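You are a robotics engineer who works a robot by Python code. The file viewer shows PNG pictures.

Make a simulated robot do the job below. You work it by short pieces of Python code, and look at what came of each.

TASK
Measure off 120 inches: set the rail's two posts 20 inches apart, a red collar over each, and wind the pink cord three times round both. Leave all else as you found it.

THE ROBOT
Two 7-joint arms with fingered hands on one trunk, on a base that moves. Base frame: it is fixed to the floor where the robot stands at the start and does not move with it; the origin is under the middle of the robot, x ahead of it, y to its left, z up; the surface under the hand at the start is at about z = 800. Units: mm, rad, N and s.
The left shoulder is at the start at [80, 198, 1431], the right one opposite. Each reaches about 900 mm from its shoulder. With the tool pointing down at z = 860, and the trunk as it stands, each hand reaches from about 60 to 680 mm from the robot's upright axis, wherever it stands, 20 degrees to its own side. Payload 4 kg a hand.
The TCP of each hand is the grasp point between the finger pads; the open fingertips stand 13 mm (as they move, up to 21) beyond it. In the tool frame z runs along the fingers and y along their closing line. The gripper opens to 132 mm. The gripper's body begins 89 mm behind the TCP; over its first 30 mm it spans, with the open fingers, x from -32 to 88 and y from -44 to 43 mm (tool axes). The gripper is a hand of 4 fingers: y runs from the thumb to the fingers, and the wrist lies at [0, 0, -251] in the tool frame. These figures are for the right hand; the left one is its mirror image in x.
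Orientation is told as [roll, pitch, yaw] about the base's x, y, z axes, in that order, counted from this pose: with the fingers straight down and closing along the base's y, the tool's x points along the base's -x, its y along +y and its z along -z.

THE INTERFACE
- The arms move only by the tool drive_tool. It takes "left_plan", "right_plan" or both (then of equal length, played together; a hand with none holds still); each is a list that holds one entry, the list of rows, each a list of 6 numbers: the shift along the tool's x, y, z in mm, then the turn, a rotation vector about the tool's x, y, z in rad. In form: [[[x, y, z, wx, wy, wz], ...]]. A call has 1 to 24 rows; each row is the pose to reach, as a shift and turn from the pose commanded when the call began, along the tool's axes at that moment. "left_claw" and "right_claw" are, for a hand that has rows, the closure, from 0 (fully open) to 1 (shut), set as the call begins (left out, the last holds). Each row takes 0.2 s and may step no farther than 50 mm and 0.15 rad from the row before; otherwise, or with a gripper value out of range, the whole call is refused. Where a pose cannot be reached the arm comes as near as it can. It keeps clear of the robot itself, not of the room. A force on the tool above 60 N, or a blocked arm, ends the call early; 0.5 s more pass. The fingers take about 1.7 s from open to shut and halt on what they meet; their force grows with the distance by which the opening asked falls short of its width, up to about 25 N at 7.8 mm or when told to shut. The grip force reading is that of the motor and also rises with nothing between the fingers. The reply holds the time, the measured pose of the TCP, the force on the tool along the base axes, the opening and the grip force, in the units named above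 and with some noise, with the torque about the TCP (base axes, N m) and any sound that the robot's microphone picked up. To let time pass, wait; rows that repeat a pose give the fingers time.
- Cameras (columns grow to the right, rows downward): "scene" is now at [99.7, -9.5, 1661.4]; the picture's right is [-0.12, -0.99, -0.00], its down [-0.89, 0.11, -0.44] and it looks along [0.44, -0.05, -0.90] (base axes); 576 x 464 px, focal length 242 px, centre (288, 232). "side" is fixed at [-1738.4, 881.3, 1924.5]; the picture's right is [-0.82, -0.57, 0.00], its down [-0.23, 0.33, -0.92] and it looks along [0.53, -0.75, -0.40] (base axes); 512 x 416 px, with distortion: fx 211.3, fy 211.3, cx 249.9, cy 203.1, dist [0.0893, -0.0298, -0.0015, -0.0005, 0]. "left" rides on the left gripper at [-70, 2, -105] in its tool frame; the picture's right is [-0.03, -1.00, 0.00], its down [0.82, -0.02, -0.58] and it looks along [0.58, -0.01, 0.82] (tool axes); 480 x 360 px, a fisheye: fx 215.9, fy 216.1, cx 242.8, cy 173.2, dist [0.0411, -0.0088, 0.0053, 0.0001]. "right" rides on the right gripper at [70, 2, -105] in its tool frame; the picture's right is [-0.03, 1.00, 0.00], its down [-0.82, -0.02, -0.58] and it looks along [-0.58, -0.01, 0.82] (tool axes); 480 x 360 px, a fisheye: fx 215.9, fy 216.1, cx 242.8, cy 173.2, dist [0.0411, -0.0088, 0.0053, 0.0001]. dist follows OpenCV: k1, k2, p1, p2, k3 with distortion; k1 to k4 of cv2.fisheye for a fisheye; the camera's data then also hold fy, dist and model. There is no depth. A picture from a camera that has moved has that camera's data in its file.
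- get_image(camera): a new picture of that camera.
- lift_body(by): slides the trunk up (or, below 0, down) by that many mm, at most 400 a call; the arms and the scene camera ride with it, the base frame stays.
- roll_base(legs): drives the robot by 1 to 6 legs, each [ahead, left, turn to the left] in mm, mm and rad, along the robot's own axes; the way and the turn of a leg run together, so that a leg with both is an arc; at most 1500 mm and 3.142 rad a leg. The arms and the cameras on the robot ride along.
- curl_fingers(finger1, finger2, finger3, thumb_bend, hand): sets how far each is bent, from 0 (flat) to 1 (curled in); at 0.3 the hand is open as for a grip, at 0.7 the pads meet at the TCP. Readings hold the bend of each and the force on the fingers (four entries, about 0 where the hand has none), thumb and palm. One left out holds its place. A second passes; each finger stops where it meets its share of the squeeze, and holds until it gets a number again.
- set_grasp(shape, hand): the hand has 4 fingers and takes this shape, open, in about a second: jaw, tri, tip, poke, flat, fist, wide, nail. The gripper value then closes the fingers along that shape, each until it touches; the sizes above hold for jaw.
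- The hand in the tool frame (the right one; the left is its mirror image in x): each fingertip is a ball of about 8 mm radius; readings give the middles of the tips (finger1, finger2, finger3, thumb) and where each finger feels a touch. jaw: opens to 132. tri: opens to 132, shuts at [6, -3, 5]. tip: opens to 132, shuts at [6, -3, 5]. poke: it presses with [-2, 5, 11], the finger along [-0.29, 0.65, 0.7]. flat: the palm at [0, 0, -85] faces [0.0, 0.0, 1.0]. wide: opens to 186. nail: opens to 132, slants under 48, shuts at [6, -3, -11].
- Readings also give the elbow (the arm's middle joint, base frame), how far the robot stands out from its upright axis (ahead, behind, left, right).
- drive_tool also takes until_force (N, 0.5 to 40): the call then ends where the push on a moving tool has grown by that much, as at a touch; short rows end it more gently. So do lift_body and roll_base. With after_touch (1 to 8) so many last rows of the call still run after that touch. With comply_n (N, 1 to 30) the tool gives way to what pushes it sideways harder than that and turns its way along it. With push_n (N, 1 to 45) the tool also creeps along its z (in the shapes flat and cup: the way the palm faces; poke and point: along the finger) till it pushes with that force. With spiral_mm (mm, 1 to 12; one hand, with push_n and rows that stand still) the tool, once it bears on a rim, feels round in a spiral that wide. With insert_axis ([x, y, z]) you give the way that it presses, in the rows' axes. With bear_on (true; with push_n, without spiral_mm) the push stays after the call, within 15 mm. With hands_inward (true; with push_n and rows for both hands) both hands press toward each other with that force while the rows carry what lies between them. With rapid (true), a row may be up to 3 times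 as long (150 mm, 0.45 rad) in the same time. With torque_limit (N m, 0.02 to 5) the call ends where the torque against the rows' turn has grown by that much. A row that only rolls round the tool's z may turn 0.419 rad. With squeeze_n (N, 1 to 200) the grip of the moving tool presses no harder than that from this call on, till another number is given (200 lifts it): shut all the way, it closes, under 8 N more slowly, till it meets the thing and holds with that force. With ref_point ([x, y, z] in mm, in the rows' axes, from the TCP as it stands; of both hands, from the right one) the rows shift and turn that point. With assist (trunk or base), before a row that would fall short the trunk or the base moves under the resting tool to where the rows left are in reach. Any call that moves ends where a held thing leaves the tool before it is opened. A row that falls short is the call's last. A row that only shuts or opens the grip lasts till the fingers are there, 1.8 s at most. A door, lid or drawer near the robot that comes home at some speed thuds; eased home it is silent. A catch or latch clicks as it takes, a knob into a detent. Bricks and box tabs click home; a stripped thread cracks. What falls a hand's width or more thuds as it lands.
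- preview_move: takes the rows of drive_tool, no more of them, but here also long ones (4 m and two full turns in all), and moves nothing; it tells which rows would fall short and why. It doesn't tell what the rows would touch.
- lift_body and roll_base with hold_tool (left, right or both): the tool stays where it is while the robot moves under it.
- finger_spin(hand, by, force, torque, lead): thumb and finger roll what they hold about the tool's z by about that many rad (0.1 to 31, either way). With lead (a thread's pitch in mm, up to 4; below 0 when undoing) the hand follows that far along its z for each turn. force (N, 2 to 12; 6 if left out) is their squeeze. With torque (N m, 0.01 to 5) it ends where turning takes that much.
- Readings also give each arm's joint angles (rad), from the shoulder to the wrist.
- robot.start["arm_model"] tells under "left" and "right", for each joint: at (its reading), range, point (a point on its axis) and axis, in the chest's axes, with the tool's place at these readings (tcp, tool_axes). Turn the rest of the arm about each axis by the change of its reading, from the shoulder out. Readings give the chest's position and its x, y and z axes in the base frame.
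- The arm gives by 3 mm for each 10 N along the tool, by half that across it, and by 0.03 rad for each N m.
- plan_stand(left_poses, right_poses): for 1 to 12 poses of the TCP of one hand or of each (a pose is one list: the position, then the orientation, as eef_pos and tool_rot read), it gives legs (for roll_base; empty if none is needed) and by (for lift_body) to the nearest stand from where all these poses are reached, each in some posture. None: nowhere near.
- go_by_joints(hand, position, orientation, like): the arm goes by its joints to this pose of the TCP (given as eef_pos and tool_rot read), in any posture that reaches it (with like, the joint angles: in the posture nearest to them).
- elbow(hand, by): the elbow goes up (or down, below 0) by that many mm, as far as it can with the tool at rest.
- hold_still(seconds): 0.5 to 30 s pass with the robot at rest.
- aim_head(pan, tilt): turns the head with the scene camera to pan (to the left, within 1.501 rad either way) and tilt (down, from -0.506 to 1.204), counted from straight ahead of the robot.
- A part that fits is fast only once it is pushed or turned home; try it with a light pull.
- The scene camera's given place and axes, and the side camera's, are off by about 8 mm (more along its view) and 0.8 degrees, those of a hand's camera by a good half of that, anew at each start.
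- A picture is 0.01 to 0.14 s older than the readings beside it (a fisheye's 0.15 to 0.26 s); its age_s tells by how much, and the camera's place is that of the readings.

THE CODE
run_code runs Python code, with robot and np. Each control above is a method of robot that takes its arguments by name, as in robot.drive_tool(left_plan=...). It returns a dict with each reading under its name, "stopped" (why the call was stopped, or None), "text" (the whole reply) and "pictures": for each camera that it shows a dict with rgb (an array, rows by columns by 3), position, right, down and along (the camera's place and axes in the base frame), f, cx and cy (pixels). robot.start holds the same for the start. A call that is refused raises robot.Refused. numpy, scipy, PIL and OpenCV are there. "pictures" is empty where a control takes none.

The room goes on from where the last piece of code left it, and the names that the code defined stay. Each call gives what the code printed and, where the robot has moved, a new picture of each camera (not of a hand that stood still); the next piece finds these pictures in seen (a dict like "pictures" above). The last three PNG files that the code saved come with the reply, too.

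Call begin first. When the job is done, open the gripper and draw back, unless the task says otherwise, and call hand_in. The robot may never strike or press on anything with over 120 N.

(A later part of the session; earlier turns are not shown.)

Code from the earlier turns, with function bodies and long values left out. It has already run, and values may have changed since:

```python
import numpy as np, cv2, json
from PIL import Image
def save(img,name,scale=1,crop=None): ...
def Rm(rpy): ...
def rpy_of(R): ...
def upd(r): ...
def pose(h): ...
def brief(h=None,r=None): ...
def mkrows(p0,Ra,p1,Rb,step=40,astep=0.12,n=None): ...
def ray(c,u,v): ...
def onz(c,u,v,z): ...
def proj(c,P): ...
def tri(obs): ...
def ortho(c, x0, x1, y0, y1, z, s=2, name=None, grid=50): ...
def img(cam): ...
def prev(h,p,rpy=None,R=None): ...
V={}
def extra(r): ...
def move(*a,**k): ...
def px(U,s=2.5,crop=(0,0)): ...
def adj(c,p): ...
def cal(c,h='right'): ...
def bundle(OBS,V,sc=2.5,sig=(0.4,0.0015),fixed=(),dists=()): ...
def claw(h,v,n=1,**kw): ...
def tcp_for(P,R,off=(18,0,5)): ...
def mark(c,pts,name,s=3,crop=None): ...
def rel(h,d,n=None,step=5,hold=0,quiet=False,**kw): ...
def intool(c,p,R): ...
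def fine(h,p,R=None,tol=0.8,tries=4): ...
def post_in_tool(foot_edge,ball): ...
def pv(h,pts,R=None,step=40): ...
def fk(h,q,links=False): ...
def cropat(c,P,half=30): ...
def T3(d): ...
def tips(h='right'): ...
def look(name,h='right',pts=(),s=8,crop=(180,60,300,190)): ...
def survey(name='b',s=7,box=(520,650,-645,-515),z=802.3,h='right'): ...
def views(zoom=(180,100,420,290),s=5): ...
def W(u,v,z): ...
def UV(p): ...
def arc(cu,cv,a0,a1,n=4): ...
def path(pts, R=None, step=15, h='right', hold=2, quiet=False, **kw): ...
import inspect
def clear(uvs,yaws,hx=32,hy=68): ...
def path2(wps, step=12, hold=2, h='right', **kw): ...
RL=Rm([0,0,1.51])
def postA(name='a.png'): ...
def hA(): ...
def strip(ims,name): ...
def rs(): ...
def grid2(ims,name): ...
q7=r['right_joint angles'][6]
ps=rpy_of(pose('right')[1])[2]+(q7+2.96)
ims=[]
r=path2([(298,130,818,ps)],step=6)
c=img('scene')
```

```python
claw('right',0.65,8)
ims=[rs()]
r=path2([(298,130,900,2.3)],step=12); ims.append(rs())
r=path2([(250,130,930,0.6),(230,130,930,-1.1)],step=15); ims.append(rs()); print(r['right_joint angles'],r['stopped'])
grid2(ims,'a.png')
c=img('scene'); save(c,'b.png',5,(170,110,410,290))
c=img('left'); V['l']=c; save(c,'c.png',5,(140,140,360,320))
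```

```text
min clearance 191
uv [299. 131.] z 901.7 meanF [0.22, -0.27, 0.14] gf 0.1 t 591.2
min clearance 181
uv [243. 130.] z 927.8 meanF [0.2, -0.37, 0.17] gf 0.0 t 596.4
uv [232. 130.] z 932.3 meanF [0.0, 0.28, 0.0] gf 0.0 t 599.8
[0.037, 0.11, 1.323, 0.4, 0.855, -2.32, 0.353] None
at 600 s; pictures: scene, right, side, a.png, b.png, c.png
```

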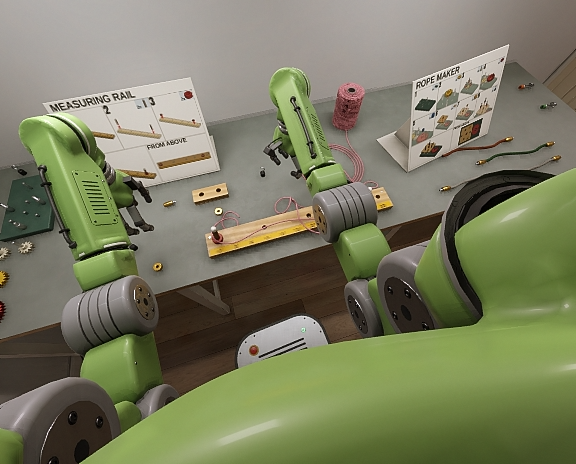

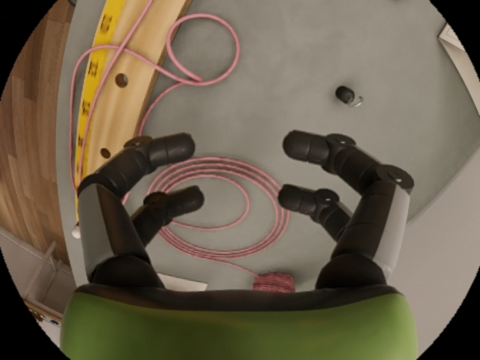

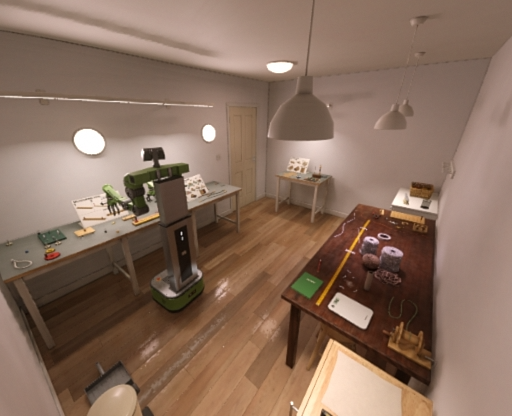

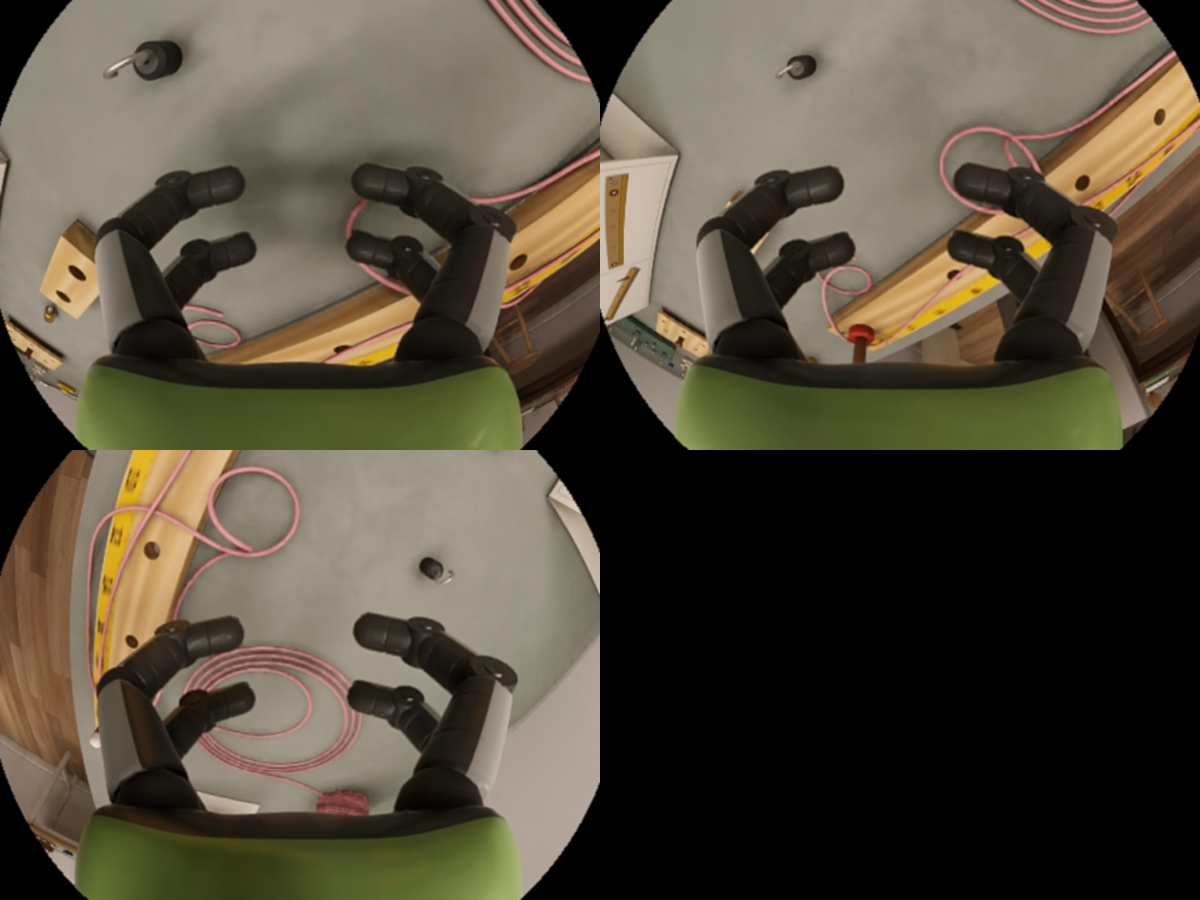

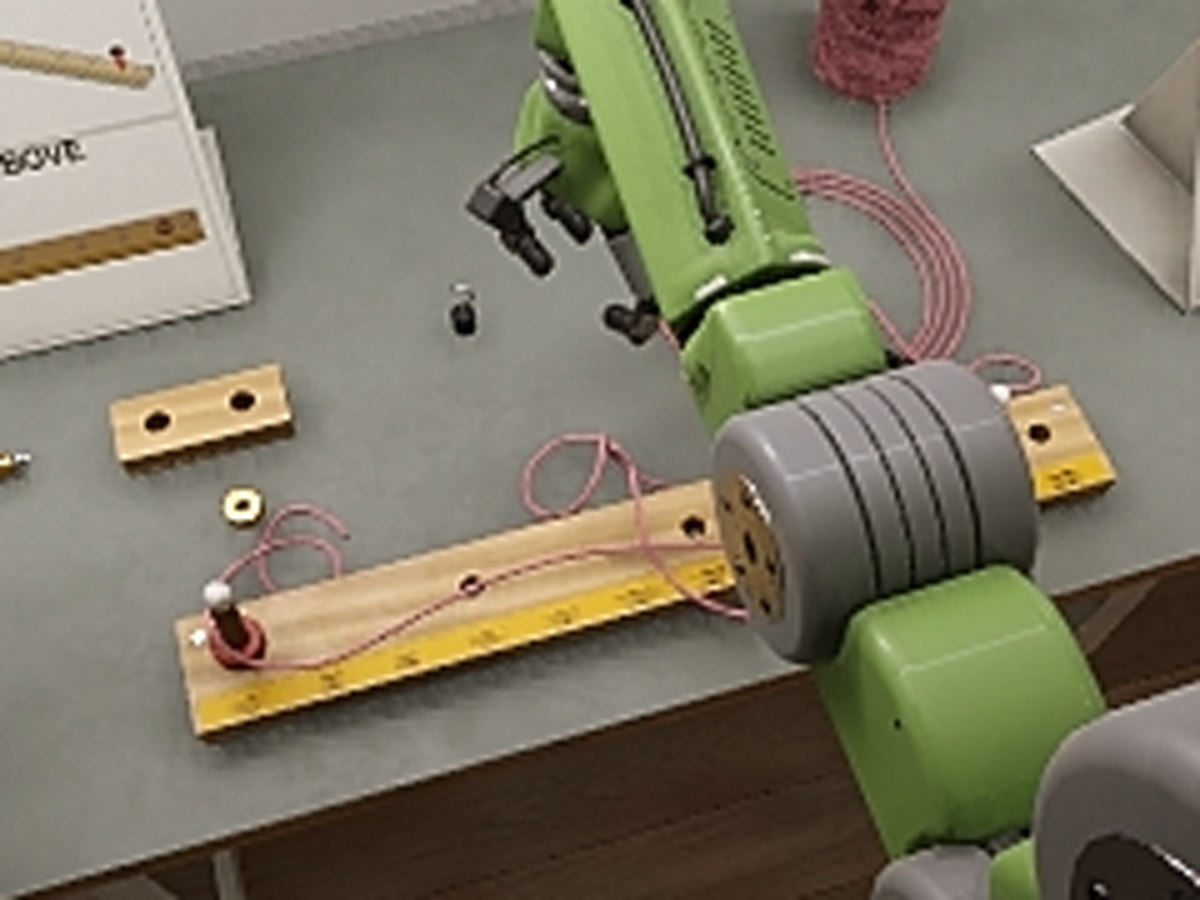

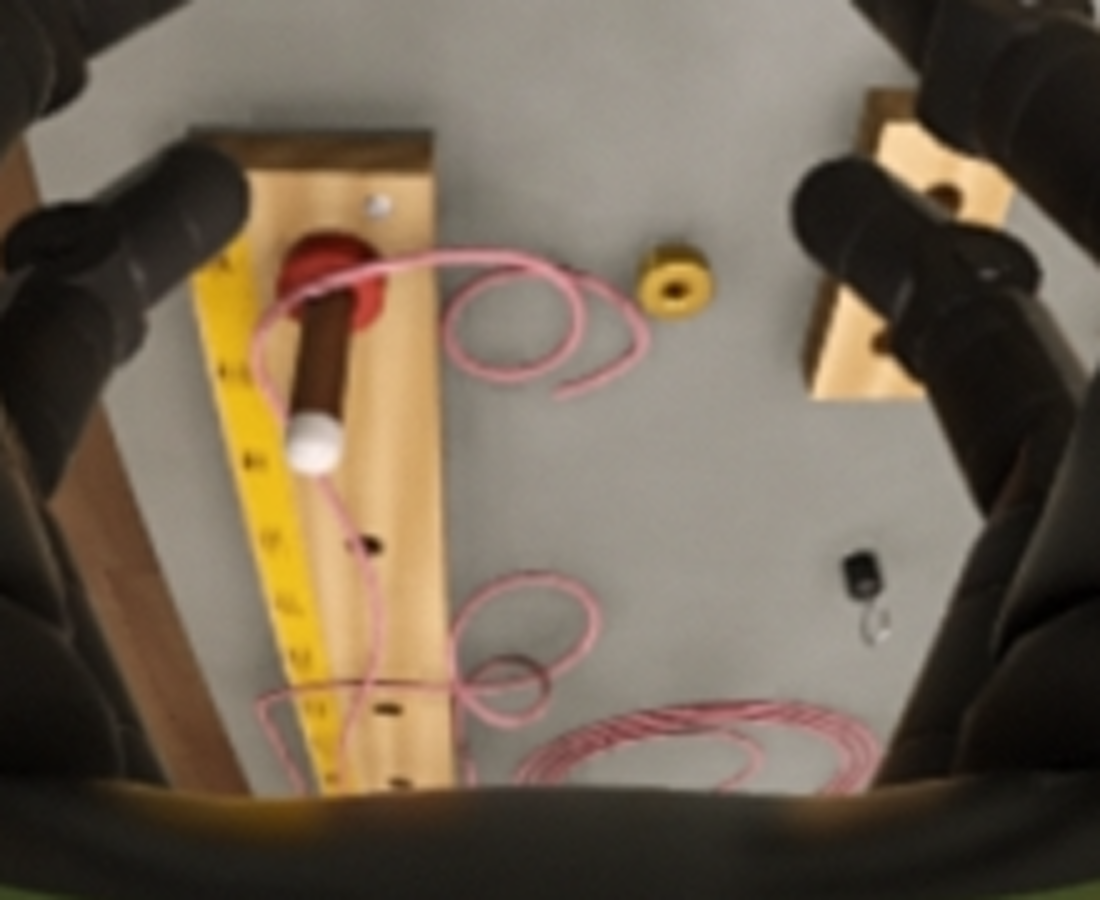

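```python
print(list(V.keys()))
for k,c in V.items():
    try: print(k,np.round(c['position']),np.round(c['along'],2))
    except Exception as e: print(k,'?')
cs=robot.start['pictures']['scene']
ortho(cs,420,820,-780,-400,802,s=2.5,name='b.png')
r=path2([(420,110,930,-0.6)],step=15)
c=img('right'); V['curl']=c; save(c,'a.png',2.5)
ortho(cal(c,'right'),380,580,-280,-60,802.3,s=5,name='c.png',grid=20)
```

```text
['coil1', 'coil2', 'p1', 'p2', 'p3', 'p4', 'p5', 'p6', 'g1', 'g2', 'g3', 'g4', 'i1', 'i2', 'i3', 'i4', 'i5', 'i6', 'i7', 'h20', 'h20b', 'g5', 'g6', 'i8', 'i9', 'i10', 'i11', 't20', 'c1', 'c2', 'c3', 'c4', 'c5', 'c6', 'c7', 'c8', 'c9', 'c10', 't20b', 'l1', 'l2', 'l3', 'l4', 'l5', 'l6', 'l7', 'l8', 'l9', 'l10', 't0', 'k1', 'k2', 'k3', 'k4', 'k5', 'k6', 'k7', 'k8', 'k9', 'e1', 'a1', 'a2', 'a3', 'e2', 'a4', 'b4', 'a5', 'b5', 'sv', 'a6', 'b6', 'a7', 'b7', 'a8', 'b8', 'a9', 'b9', 'a10', 'b10', 'a11', 'a12', 'b12', 'a13', 'b13', 'r', 's', 'a14', 'b14', 'a15', 'b15', 'l']
coil1 [ 469. -541. 1084.] [ 0.58 -0.01 -0.82]
coil2 [ 493. -552. 1031.] [ 0.58 -0.01 -0.81]
p1 [ 490. -196. 1110.] [ 0.58 -0.01 -0.82]
p2 [ 521. -110. 1094.] [ 0.58 -0.01 -0.81]
p3 [ 430. -114. 1065.] [ 0.58 -0.01 -0.82]
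p4 [ 503. -196. 1084.] [ 0.22  0.54 -0.81]
p5 [ 507.  -27. 1085.] [ 0.2  -0.54 -0.82]
p6 [ 440. -109. 1103.] [ 0.27 -0.01 -0.96]
g1 [ 615. -144. 1046.] [ 0.01  0.58 -0.81]
g2 [ 616. -143.  984.] [ 0.02  0.58 -0.82]
g3 [ 616. -143.  984.] [ 0.02  0.58 -0.81]
g4 [ 615. -140. 1036.] [ 0.01  0.58 -0.82]
i1 [ 422. -159. 1013.] [ 0.02  0.58 -0.81]
i2 [ 422. -156. 1004.] [ 0.02  0.58 -0.82]
i3 [ 423. -159. 1006.] [ 0.02  0.58 -0.81]
i4 [ 424. -159.  996.] [ 0.02  0.58 -0.82]
i5 [ 422. -158.  985.] [ 0.02  0.58 -0.82]
i6 [ 423. -157.  983.] [ 0.02  0.57 -0.82]
i7 [ 423. -157. 1044.] [ 0.02  0.58 -0.82]
h20 [ 398. -642. 1021.] [ 0.02  0.58 -0.82]
h20b [ 341. -627. 1011.] [ 0.56  0.16 -0.81]
g5 [ 565. -163. 1050.] [ 0.55  0.15 -0.82]
g6 [ 563. -164. 1033.] [ 0.55  0.15 -0.82]
i8 [ 342. -622. 1008.] [ 0.56  0.13 -0.81]
i9 [ 342. -622. 1010.] [ 0.56  0.13 -0.81]
i10 [ 342. -621.  995.] [ 0.56  0.13 -0.81]
i11 [ 343. -622.  982.] [ 0.56  0.13 -0.81]
t20 [ 343. -624. 1042.] [ 0.55  0.16 -0.82]
c1 [ 495. -451. 1044.] [ 0.55  0.16 -0.82]
c2 [ 578. -445.  995.] [ 0.56  0.16 -0.81]
c3 [ 593. -446.  950.] [ 0.56  0.15 -0.82]
c4 [ 595. -447.  920.] [ 0.56  0.15 -0.82]
c5 [ 594. -446.  960.] [ 0.56  0.15 -0.81]
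c6 [ 326. -629. 1046.] [ 0.56  0.16 -0.82]
c7 [ 528. -619.  945.] [ 0.38  0.44 -0.82]
c8 [ 326. -625. 1019.] [ 0.56  0.16 -0.82]
c9 [ 524. -616.  930.] [ 0.39  0.43 -0.82]
c10 [ 324. -629.  946.] [ 0.56  0.15 -0.82]
t20b [ 324. -629. 1040.] [ 0.56  0.16 -0.82]
l1 [ 582.  239. 1063.] [-0.47 -0.34 -0.81]
l2 [ 534.  122. 1057.] [-0.14 -0.56 -0.82]
l3 [ 485.  -14. 1056.] [-0.3  -0.5  -0.82]
l4 [ 418.   -3. 1054.] [ 0.51 -0.28 -0.81]
l5 [ 407.  259. 1012.] [ 0.25 -0.52 -0.82]
l6 [414. 316. 951.] [-0.03 -0.58 -0.82]
l7 [413. 316. 920.] [-0.03 -0.58 -0.82]
l8 [410. 315. 960.] [-0.03 -0.58 -0.82]
l9 [ 424.  -33. 1020.] [-0.02 -0.58 -0.82]
l10 [426. -35. 945.] [-0.02 -0.58 -0.82]
t0 [ 427.  -34. 1043.] [-0.02 -0.58 -0.82]
k1 [ 454. -576.  993.] [ 0.58 -0.02 -0.81]
k2 [ 531. -573.  988.] [ 0.58 -0.01 -0.82]
k3 [ 569. -467.  994.] [ 0.14 -0.56 -0.82]
k4 [ 512. -572.  919.] [ 0.74 -0.01 -0.67]
k5 [ 511. -574.  907.] [ 0.74 -0.01 -0.67]
k6 [ 510. -572.  907.] [ 0.74 -0.01 -0.67]
k7 [ 512. -571.  921.] [ 0.74 -0.02 -0.67]
k8 [ 565. -319.  917.] [ 0.74 -0.01 -0.68]
k9 [ 566. -318.  973.] [ 0.74 -0.01 -0.68]
e1 [ 510. -563.  966.] [ 0.58 -0.02 -0.82]
a1 [ 527. -633.  916.] [ 0.36  0.65 -0.67]
a2 [ 528. -634.  910.] [ 0.36  0.65 -0.67]
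a3 [ 536. -637.  909.] [ 0.36  0.65 -0.67]
e2 [ 548. -645.  930.] [ 0.36  0.65 -0.67]
a4 [ 531. -639.  917.] [ 0.32  0.67 -0.67]
b4 [ 531. -638.  907.] [ 0.32  0.67 -0.67]
a5 [ 531. -639.  908.] [ 0.32  0.67 -0.67]
b5 [ 529. -639.  935.] [ 0.32  0.67 -0.67]
sv [ 525. -608.  956.] [ 0.38  0.44 -0.82]
a6 [ 527. -621.  932.] [ 0.38  0.44 -0.82]
b6 [ 526. -619.  920.] [ 0.38  0.43 -0.82]
a7 [ 527. -621.  919.] [ 0.38  0.43 -0.82]
b7 [ 527. -621.  919.] [ 0.38  0.43 -0.82]
a8 [ 522. -615.  917.] [ 0.39  0.43 -0.82]
b8 [ 524. -616.  905.] [ 0.39  0.43 -0.82]
a9 [ 524. -616.  904.] [ 0.39  0.43 -0.82]
b9 [ 524. -615.  906.] [ 0.39  0.43 -0.81]
a10 [ 539. -646.  917.] [ 0.41  0.62 -0.67]
b10 [ 540. -647.  907.] [ 0.41  0.62 -0.67]
a11 [ 514. -631.  907.] [ 0.41  0.61 -0.67]
a12 [ 519. -624.  900.] [ 0.32  0.63 -0.7 ]
b12 [ 519. -625.  893.] [ 0.32  0.63 -0.71]
a13 [ 518. -625.  892.] [ 0.32  0.63 -0.71]
b13 [ 517. -624.  918.] [ 0.32  0.63 -0.7 ]
r [ 506. -325. 1038.] [ 0.25 -0.52 -0.82]
s [   0. -197. 1520.] [ 0.42 -0.15 -0.9 ]
a14 [ 393. -719.  950.] [ 0.71 -0.01 -0.71]
b14 [ 393. -719.  950.] [ 0.71 -0.01 -0.71]
a15 [ 393. -719.  950.] [ 0.71 -0.01 -0.71]
b15 [ 393. -719.  950.] [ 0.71 -0.01 -0.71]
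l [ 490.  116. 1080.] [-0.02 -0.58 -0.82]
min clearance 99
uv [423. 110.] z 929.8 meanF [0.18, -0.08, -0.26] gf 0.1 t 603.1
at 603 s; pictures: scene, right, side, b.png, a.png, c.png
```

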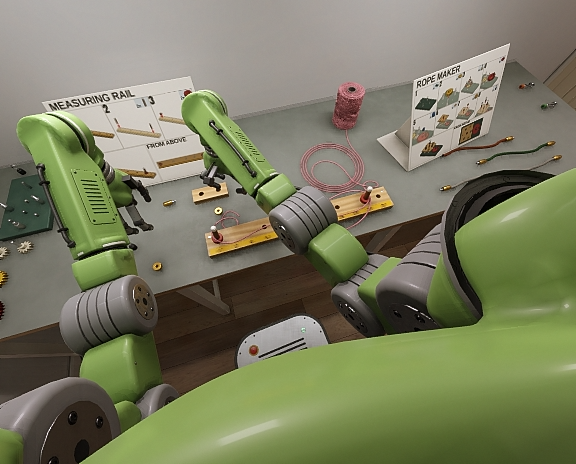

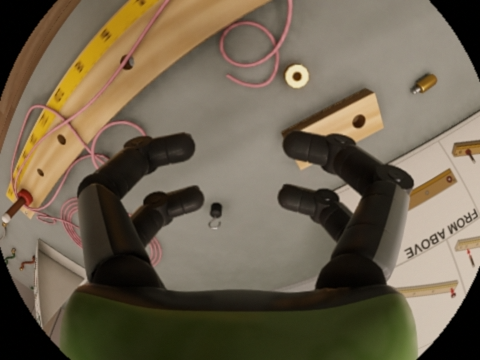

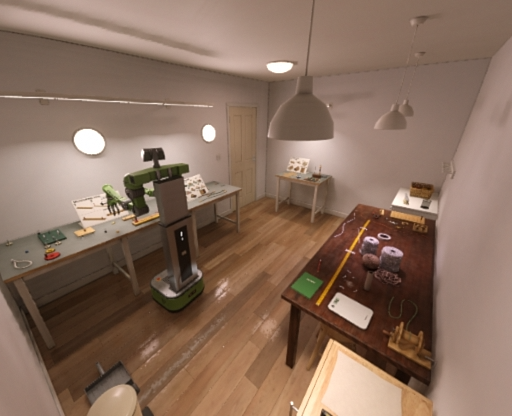

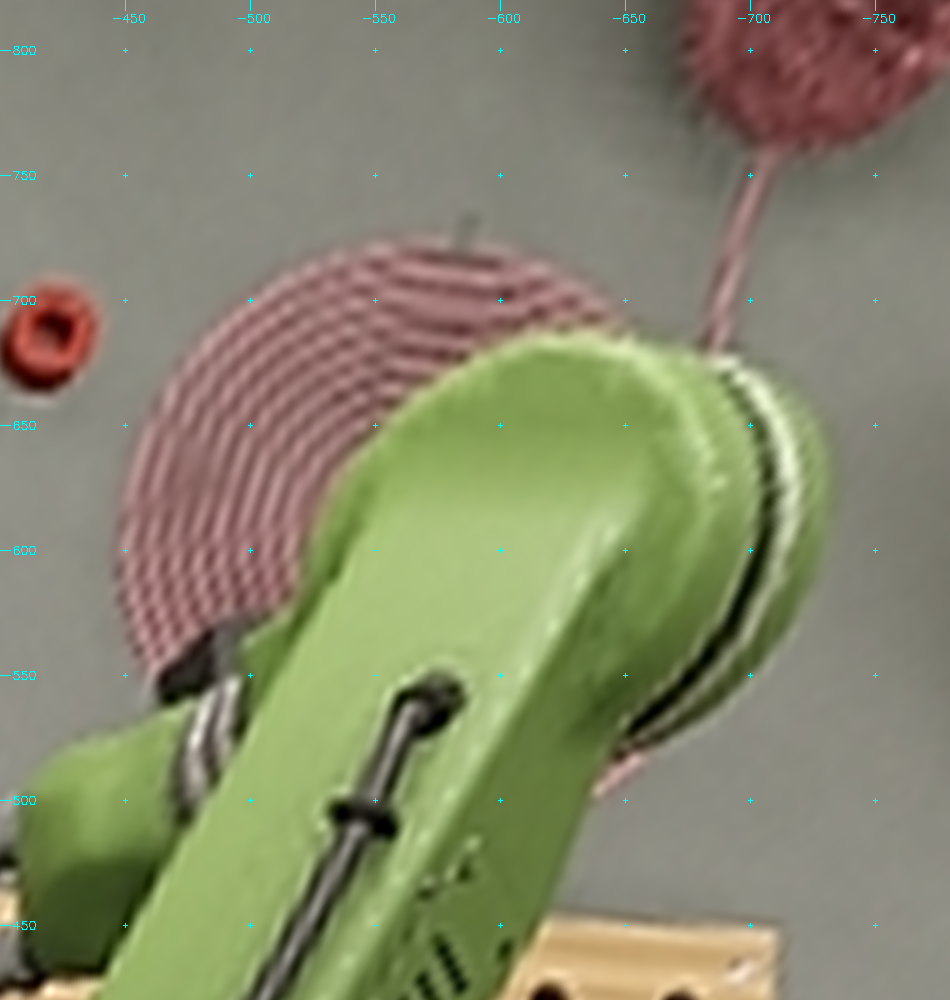

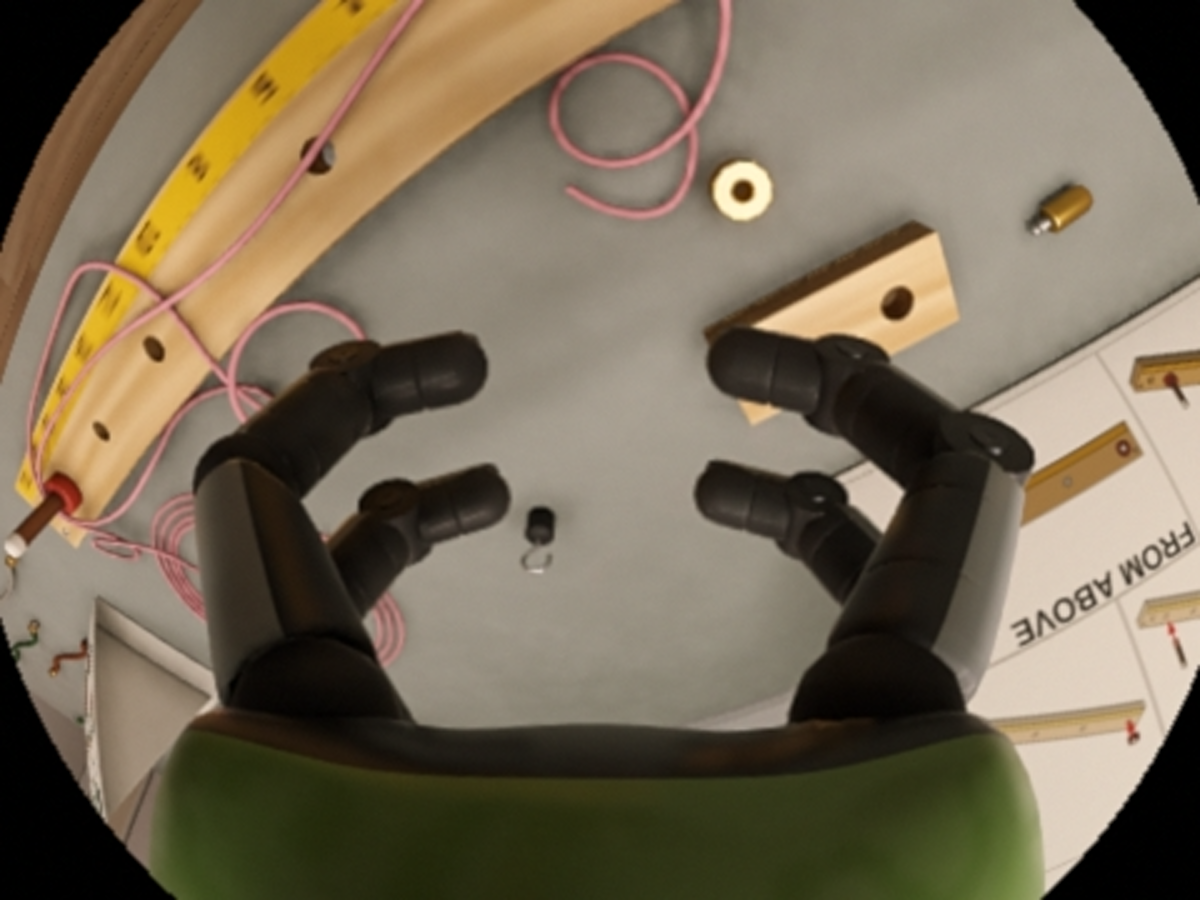

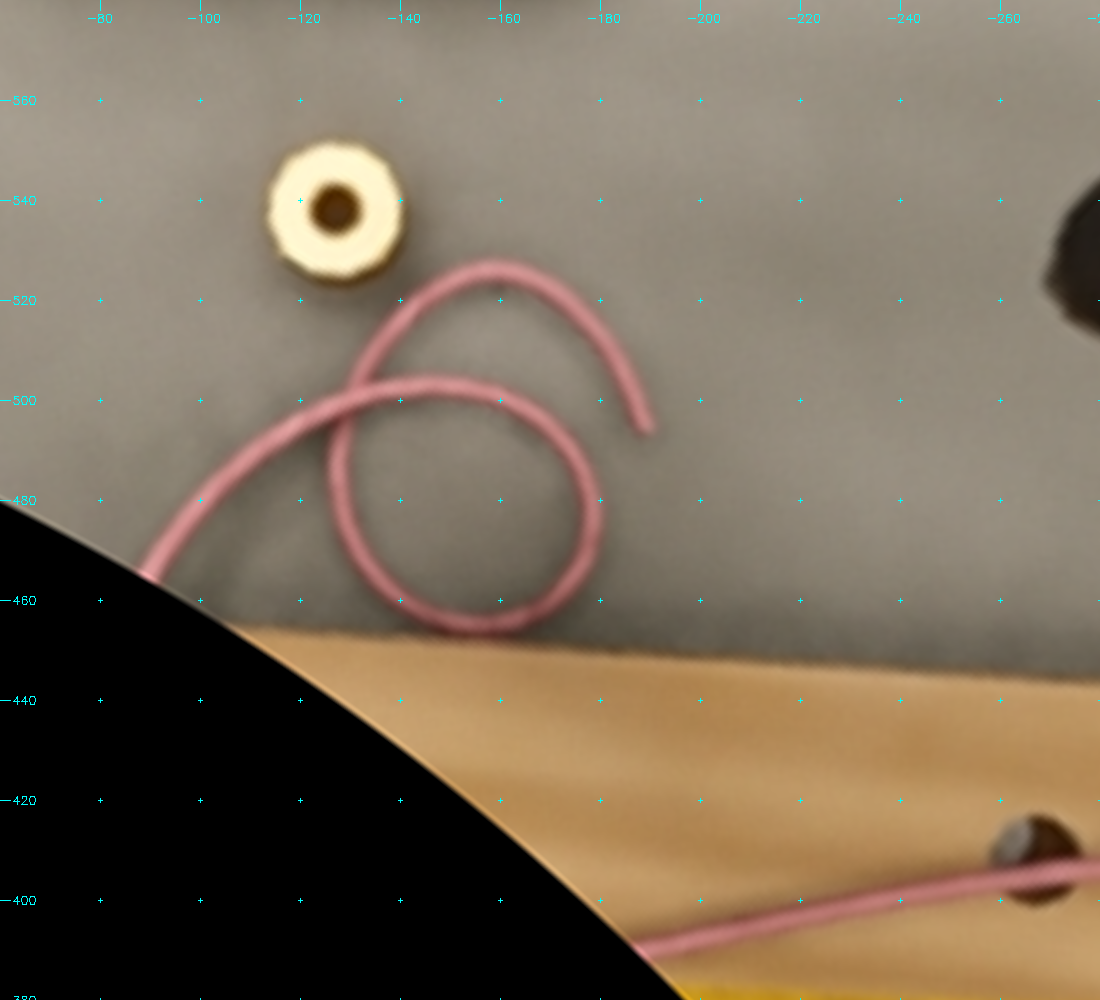

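```python
ortho(cal(V['coil1'],'right'),440,800,-760,-420,802.3,s=3,name='a.png',grid=20)
ortho(cal(V['k2'],'right'),520,650,-645,-515,802.3,s=7,name='b.png',grid=10)
for k in ['p1','p2','p3','p4','p5','p6','g1','l4']:
    print(k, proj(cal(V[k],'left' if k[0]=='l' else 'right'),np.array([[740,0,900.]])))
c=img('scene'); save(c,'c.png',7,(60,75,230,200))
```

```text
p1 [[362.05 219.71]]
p2 [[321.67 217.91]]
p3 [[315.35 268.31]]
p4 [[150.24 245.38]]
p5 [[433.65 119.63]]
p6 [[315.35 320.67]]
g1 [[125.38 204.83]]
l4 [[348.94 260.45]]
at 603 s; pictures: a.png, b.png, c.png
```

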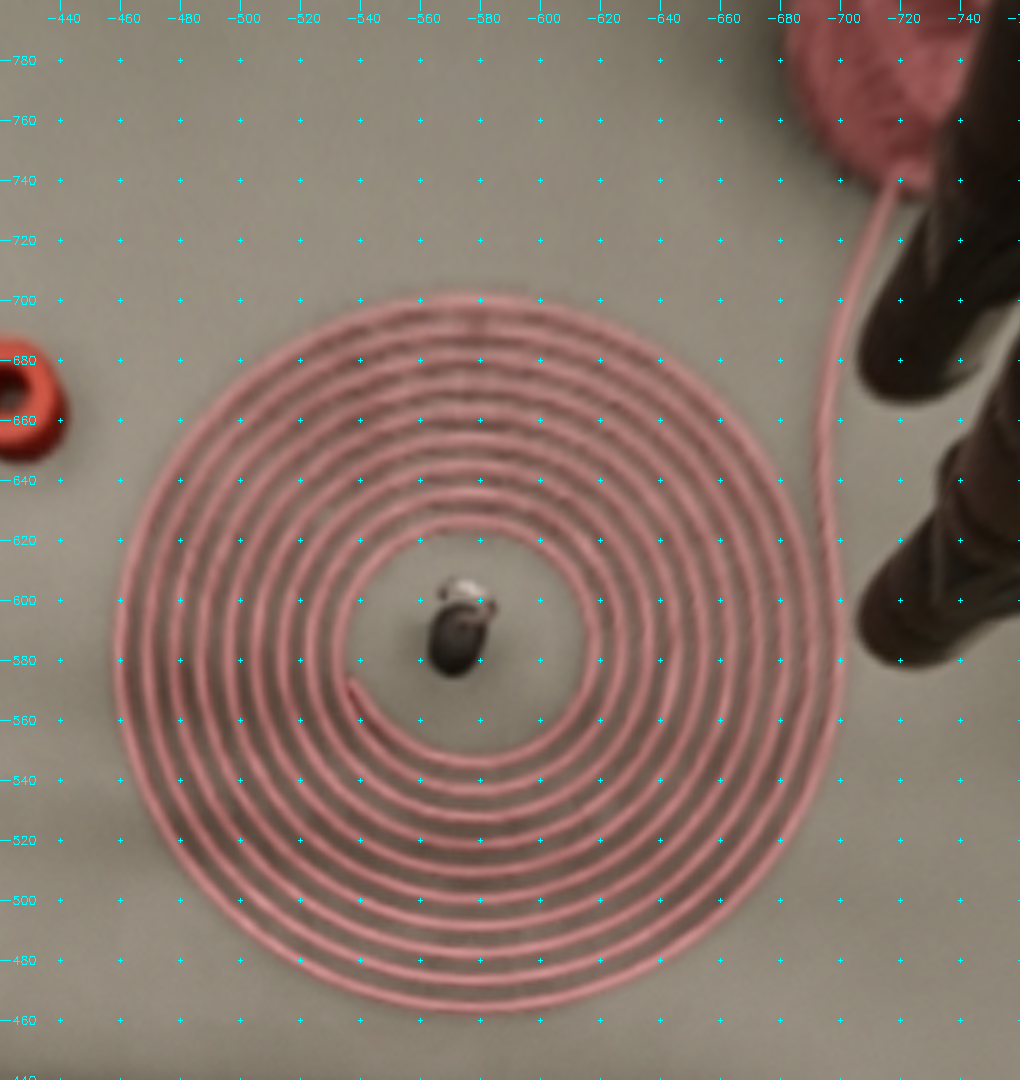

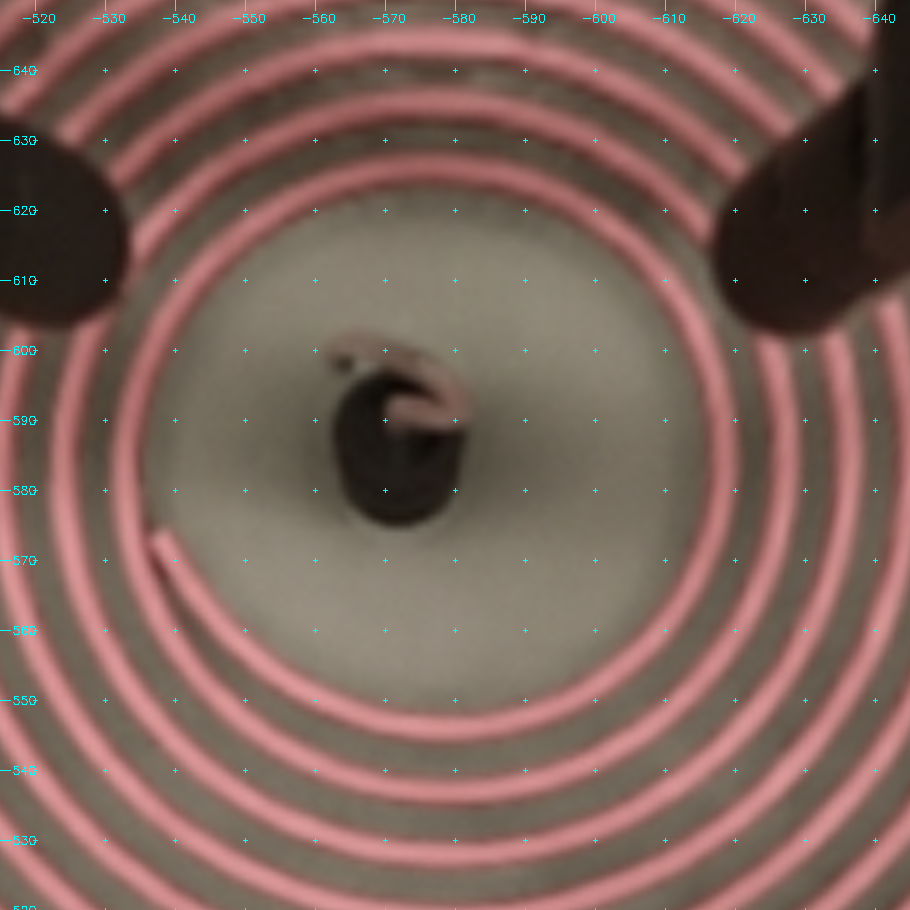

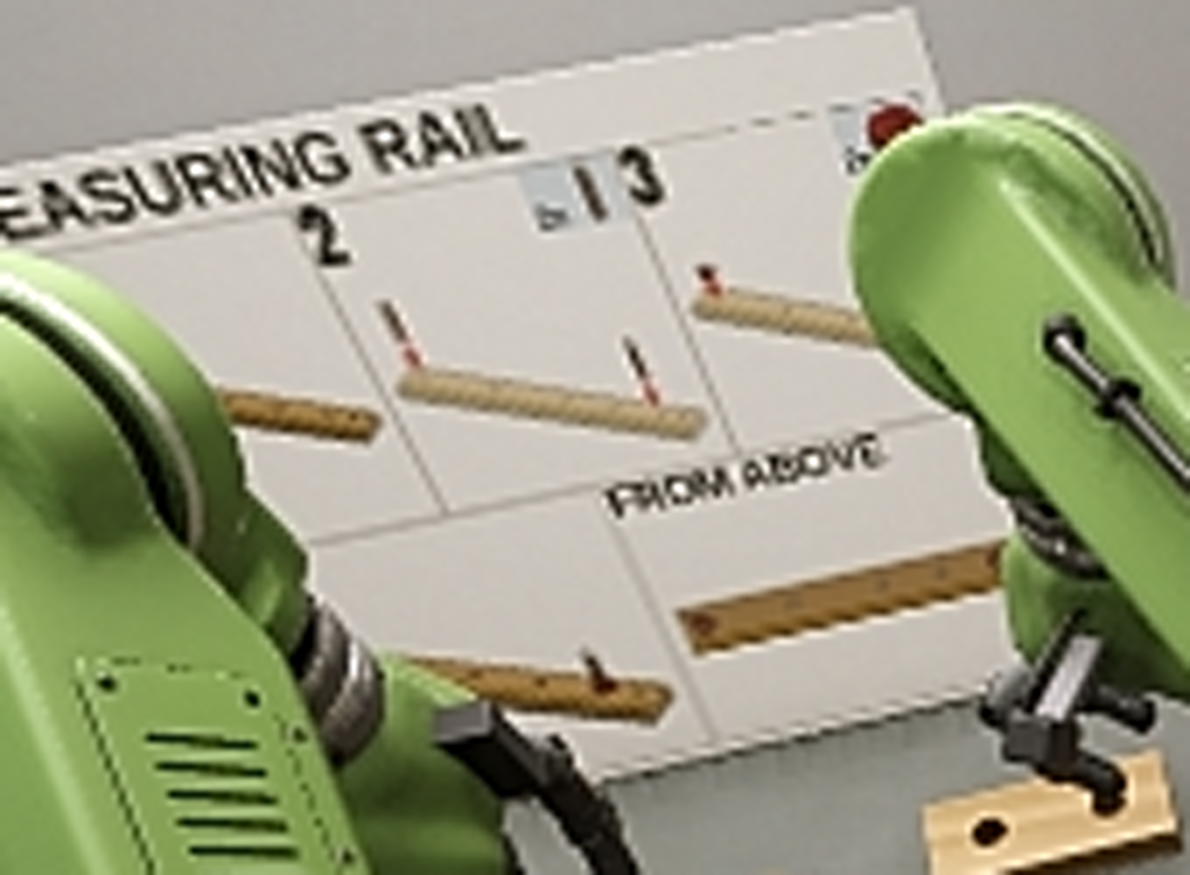

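```python
claw('right',0.3,6)
r=path2([(300,110,935,0.0)],step=15)
c=img('right'); V['lp1']=c; save(c,'a.png',4,(90,0,390,225))
ortho(cal(c,'right'),330,590,-450,-210,803,s=4,name='c.png',grid=20)
r=path2([(230,75,935,-1.4)],step=15)
c=img('right'); V['lp2']=c; save(c,'b.png',4,(90,0,390,225))
```

```text
min clearance 103
uv [297. 109.] z 935.6 meanF [0.14, 0.14, 0.19] gf 0.0 t 607.6
min clearance 157
uv [232.  77.] z 935.3 meanF [-0.09, 0.19, -0.02] gf 0.0 t 610.9
at 611 s; pictures: scene, right, side, a.png, c.png, b.png
```

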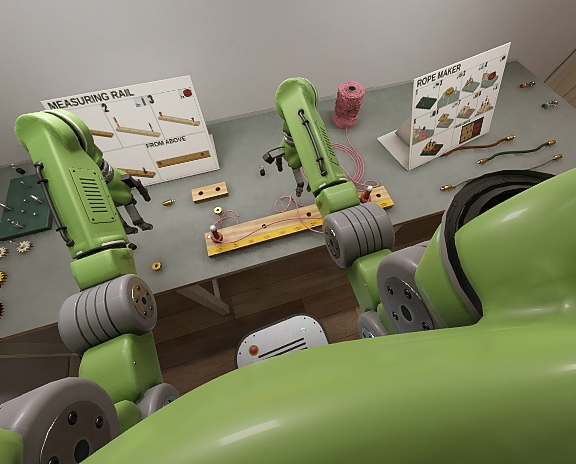

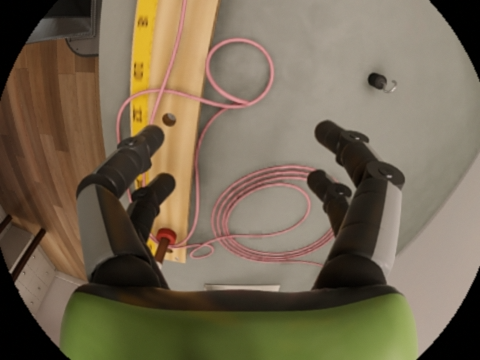

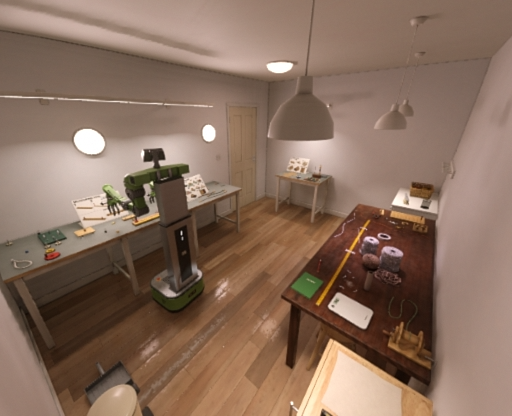

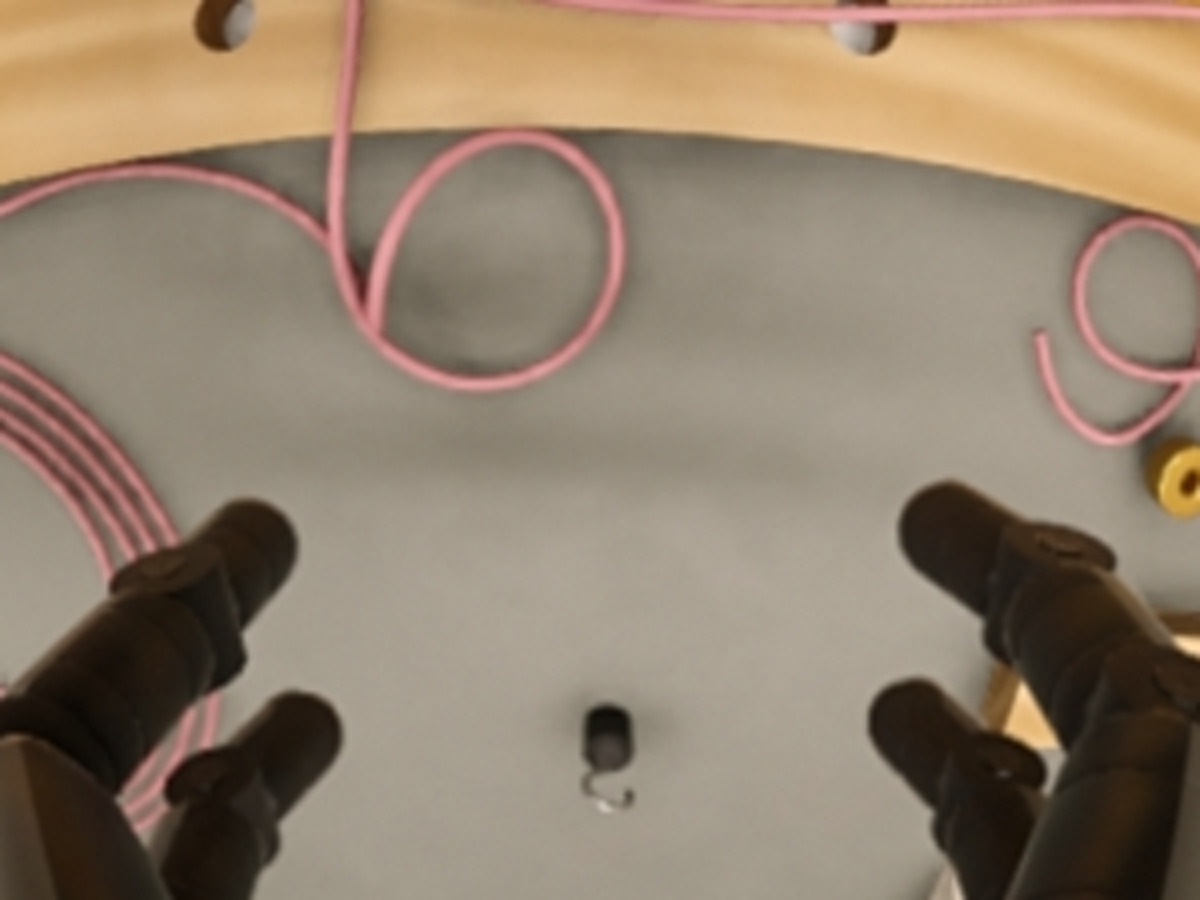

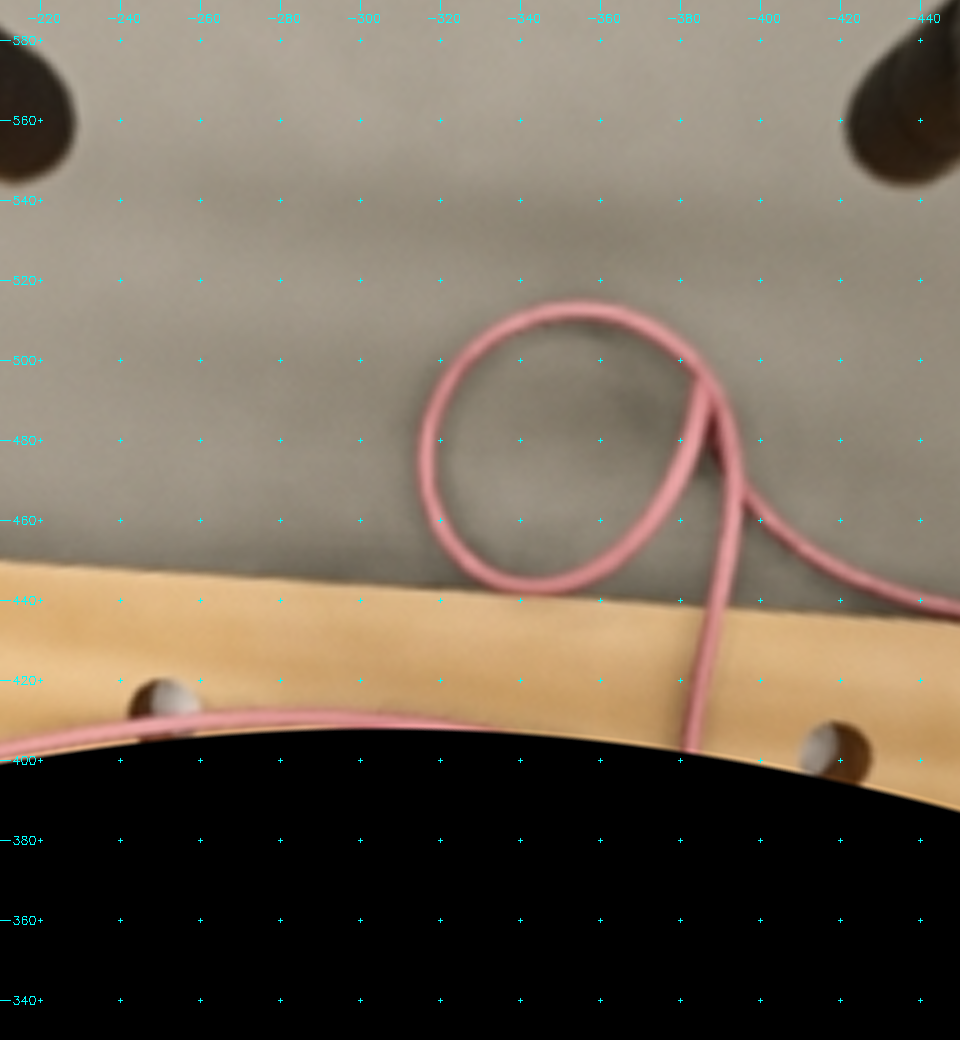

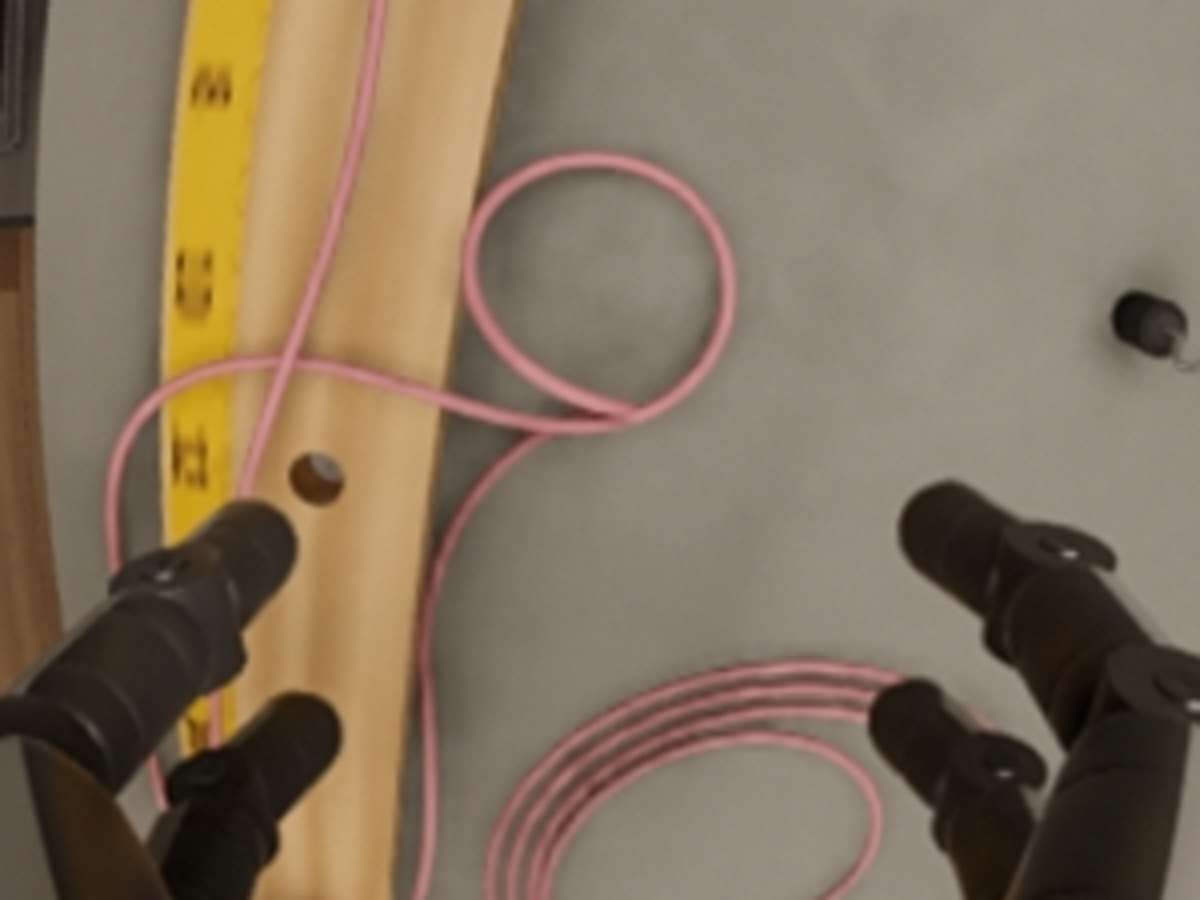

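```python
from scipy.interpolate import splprep,splev
def dens(p,n=400):
    p=np.array(p,float); tck,_=splprep(p.T,s=0,k=min(3,len(p)-1)); return np.array(splev(np.linspace(0,1,n),tck)).T
def onz_(c,p,z): return onz(c,p[0],p[1],z) if len(inspect.signature(onz).parameters)==4 else onz(c,p,z)
def curve3(ca,pa,cb,pb,z0=798,z1=900):
    B=dens(pb); out=[]
    for p in pa:
        zs=np.arange(z0,z1,0.5); P0=onz_(ca,p,z0); P1=onz_(ca,p,z1); P=P0+(P1-P0)*((zs-z0)/(z1-z0))[:,None]
        d=np.linalg.norm(proj(cb,P)[:,None]-B[None],axis=2).min(1)
        idx=[i for i in range(len(d)) if (i==0 or d[i]<d[i-1]) and (i==len(d)-1 or d[i]<=d[i+1]) and d[i]<1.0]
        print(np.round(p),[(UV(P[i]).round(1).tolist(),float(zs[i]),round(float(d[i]),1)) for i in idx])
c1=cal(V['lp1'],'right'); c2=cal(V['lp2'],'right')
a=np.array([(355,5),(348,70),(340,140),(335,210),(345,280),(380,345),(430,375),(490,385),(560,365),(605,310),(620,240),(590,165),(520,133),(445,160),(395,225),(377,290)])/4+[90,0]
b=np.array([(115,550),(115,480),(150,408),(220,368),(300,362),(380,380),(450,402),(520,422),(590,427),(650,410),(705,360),(730,285),(700,210),(650,170),(590,160),(520,178),(475,230),(475,290),(520,355),(570,392),(625,412)])/4+[90,0]
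curve3(c1,a,c2,b)
print('near2',[UV(onz_(c2,np.array(p)/4+[90,0],828)).round() for p in [(378,5),(350,180),(290,360),(250,480)]])
```

```text
[179.   1.] []
[177.  18.] []
[175.  35.] []
[174.  52.] []
[176.  70.] []
[185.  86.] [([242.7, 83.7], 845.0, 0.9), ([244.2, 82.4], 851.0, 0.6), ([245.6, 81.1], 856.5, 0.4), ([247.0, 79.9], 862.0, 0.2), ([248.3, 78.8], 867.0, 0.0), ([249.5, 77.7], 872.0, 0.2), ([250.7, 76.7], 876.5, 0.3), ([251.8, 75.7], 881.0, 0.5), ([253.0, 74.7], 885.5, 0.6), ([254.0, 73.8], 889.5, 0.7), ([254.9, 73.0], 893.0, 0.8), ([255.9, 72.1], 897.0, 0.8), ([256.5, 71.5], 899.5, 0.9)]
[198.  94.] [([250.8, 96.3], 826.0, 0.0)]
[212.  96.] [([264.1, 104.3], 807.0, 0.0)]
[230.  91.] [([283.6, 100.0], 799.5, 0.1)]
[241.  78.] []
[245.  60.] [([299.4, 63.5], 798.0, 0.9), ([299.3, 63.0], 803.0, 0.9), ([299.1, 62.2], 811.5, 1.0), ([297.9, 56.2], 871.0, 0.9), ([297.8, 55.8], 875.0, 0.8), ([297.7, 55.4], 879.0, 0.7), ([297.6, 55.0], 883.0, 0.5), ([297.5, 54.6], 887.0, 0.4), ([297.4, 54.2], 890.5, 0.2), ([297.4, 53.9], 893.5, 0.0), ([297.3, 53.6], 897.0, 0.3), ([297.3, 53.3], 899.5, 0.5)]
[238.  41.] [([290.5, 42.8], 798.5, 0.9), ([290.7, 42.6], 806.5, 0.5), ([290.8, 42.5], 814.0, 0.1), ([290.9, 42.4], 820.5, 0.4)]
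[220.  33.] [([273.1, 34.5], 814.5, 0.2)]
[201.  40.] [([252.9, 41.2], 807.5, 0.4), ([253.6, 41.2], 811.5, 0.4)]
[189.  56.] [([237.4, 59.0], 800.0, 0.0), ([239.0, 58.4], 807.0, 0.6)]
[184.  72.] [([230.8, 77.8], 798.0, 0.1), ([232.7, 76.6], 805.5, 0.4), ([234.8, 75.3], 813.5, 0.8)]
near2 [array([329.,   4.]), array([286.,   4.]), array([238.,  -7.]), array([202., -17.])]
at 611 s; pictures: none, as the robot has not moved
```

```python
r=path2([(130,90,870,1.45)],step=15) if False else None
r=path2([(120,110,935,0.0),(100,100,900,1.45)],step=15)
print(r['stopped'],r['right_joint angles'])
c=img('right'); V['lp3']=c; save(c,'a.png',2.5)
r=path2([(150,100,935,0.0),(120,70,890,-1.5)],step=15) if False else None
c=img('left'); V['l']=c; save(c,'c.png',10,(180,230,290,310))
```

```text
min clearance 70
uv [109. 100.] z 915.8 meanF [-0.23, 0.03, -0.28] gf 0.0 t 615.8
uv [100. 101.] z 900.2 meanF [-0.01, -0.25, -0.58] gf 0.0 t 617.7
None [0.311, 0.106, 0.949, 0.908, 1.026, -2.552, -2.3]
at 618 s; pictures: scene, right, side, a.png, c.png
```

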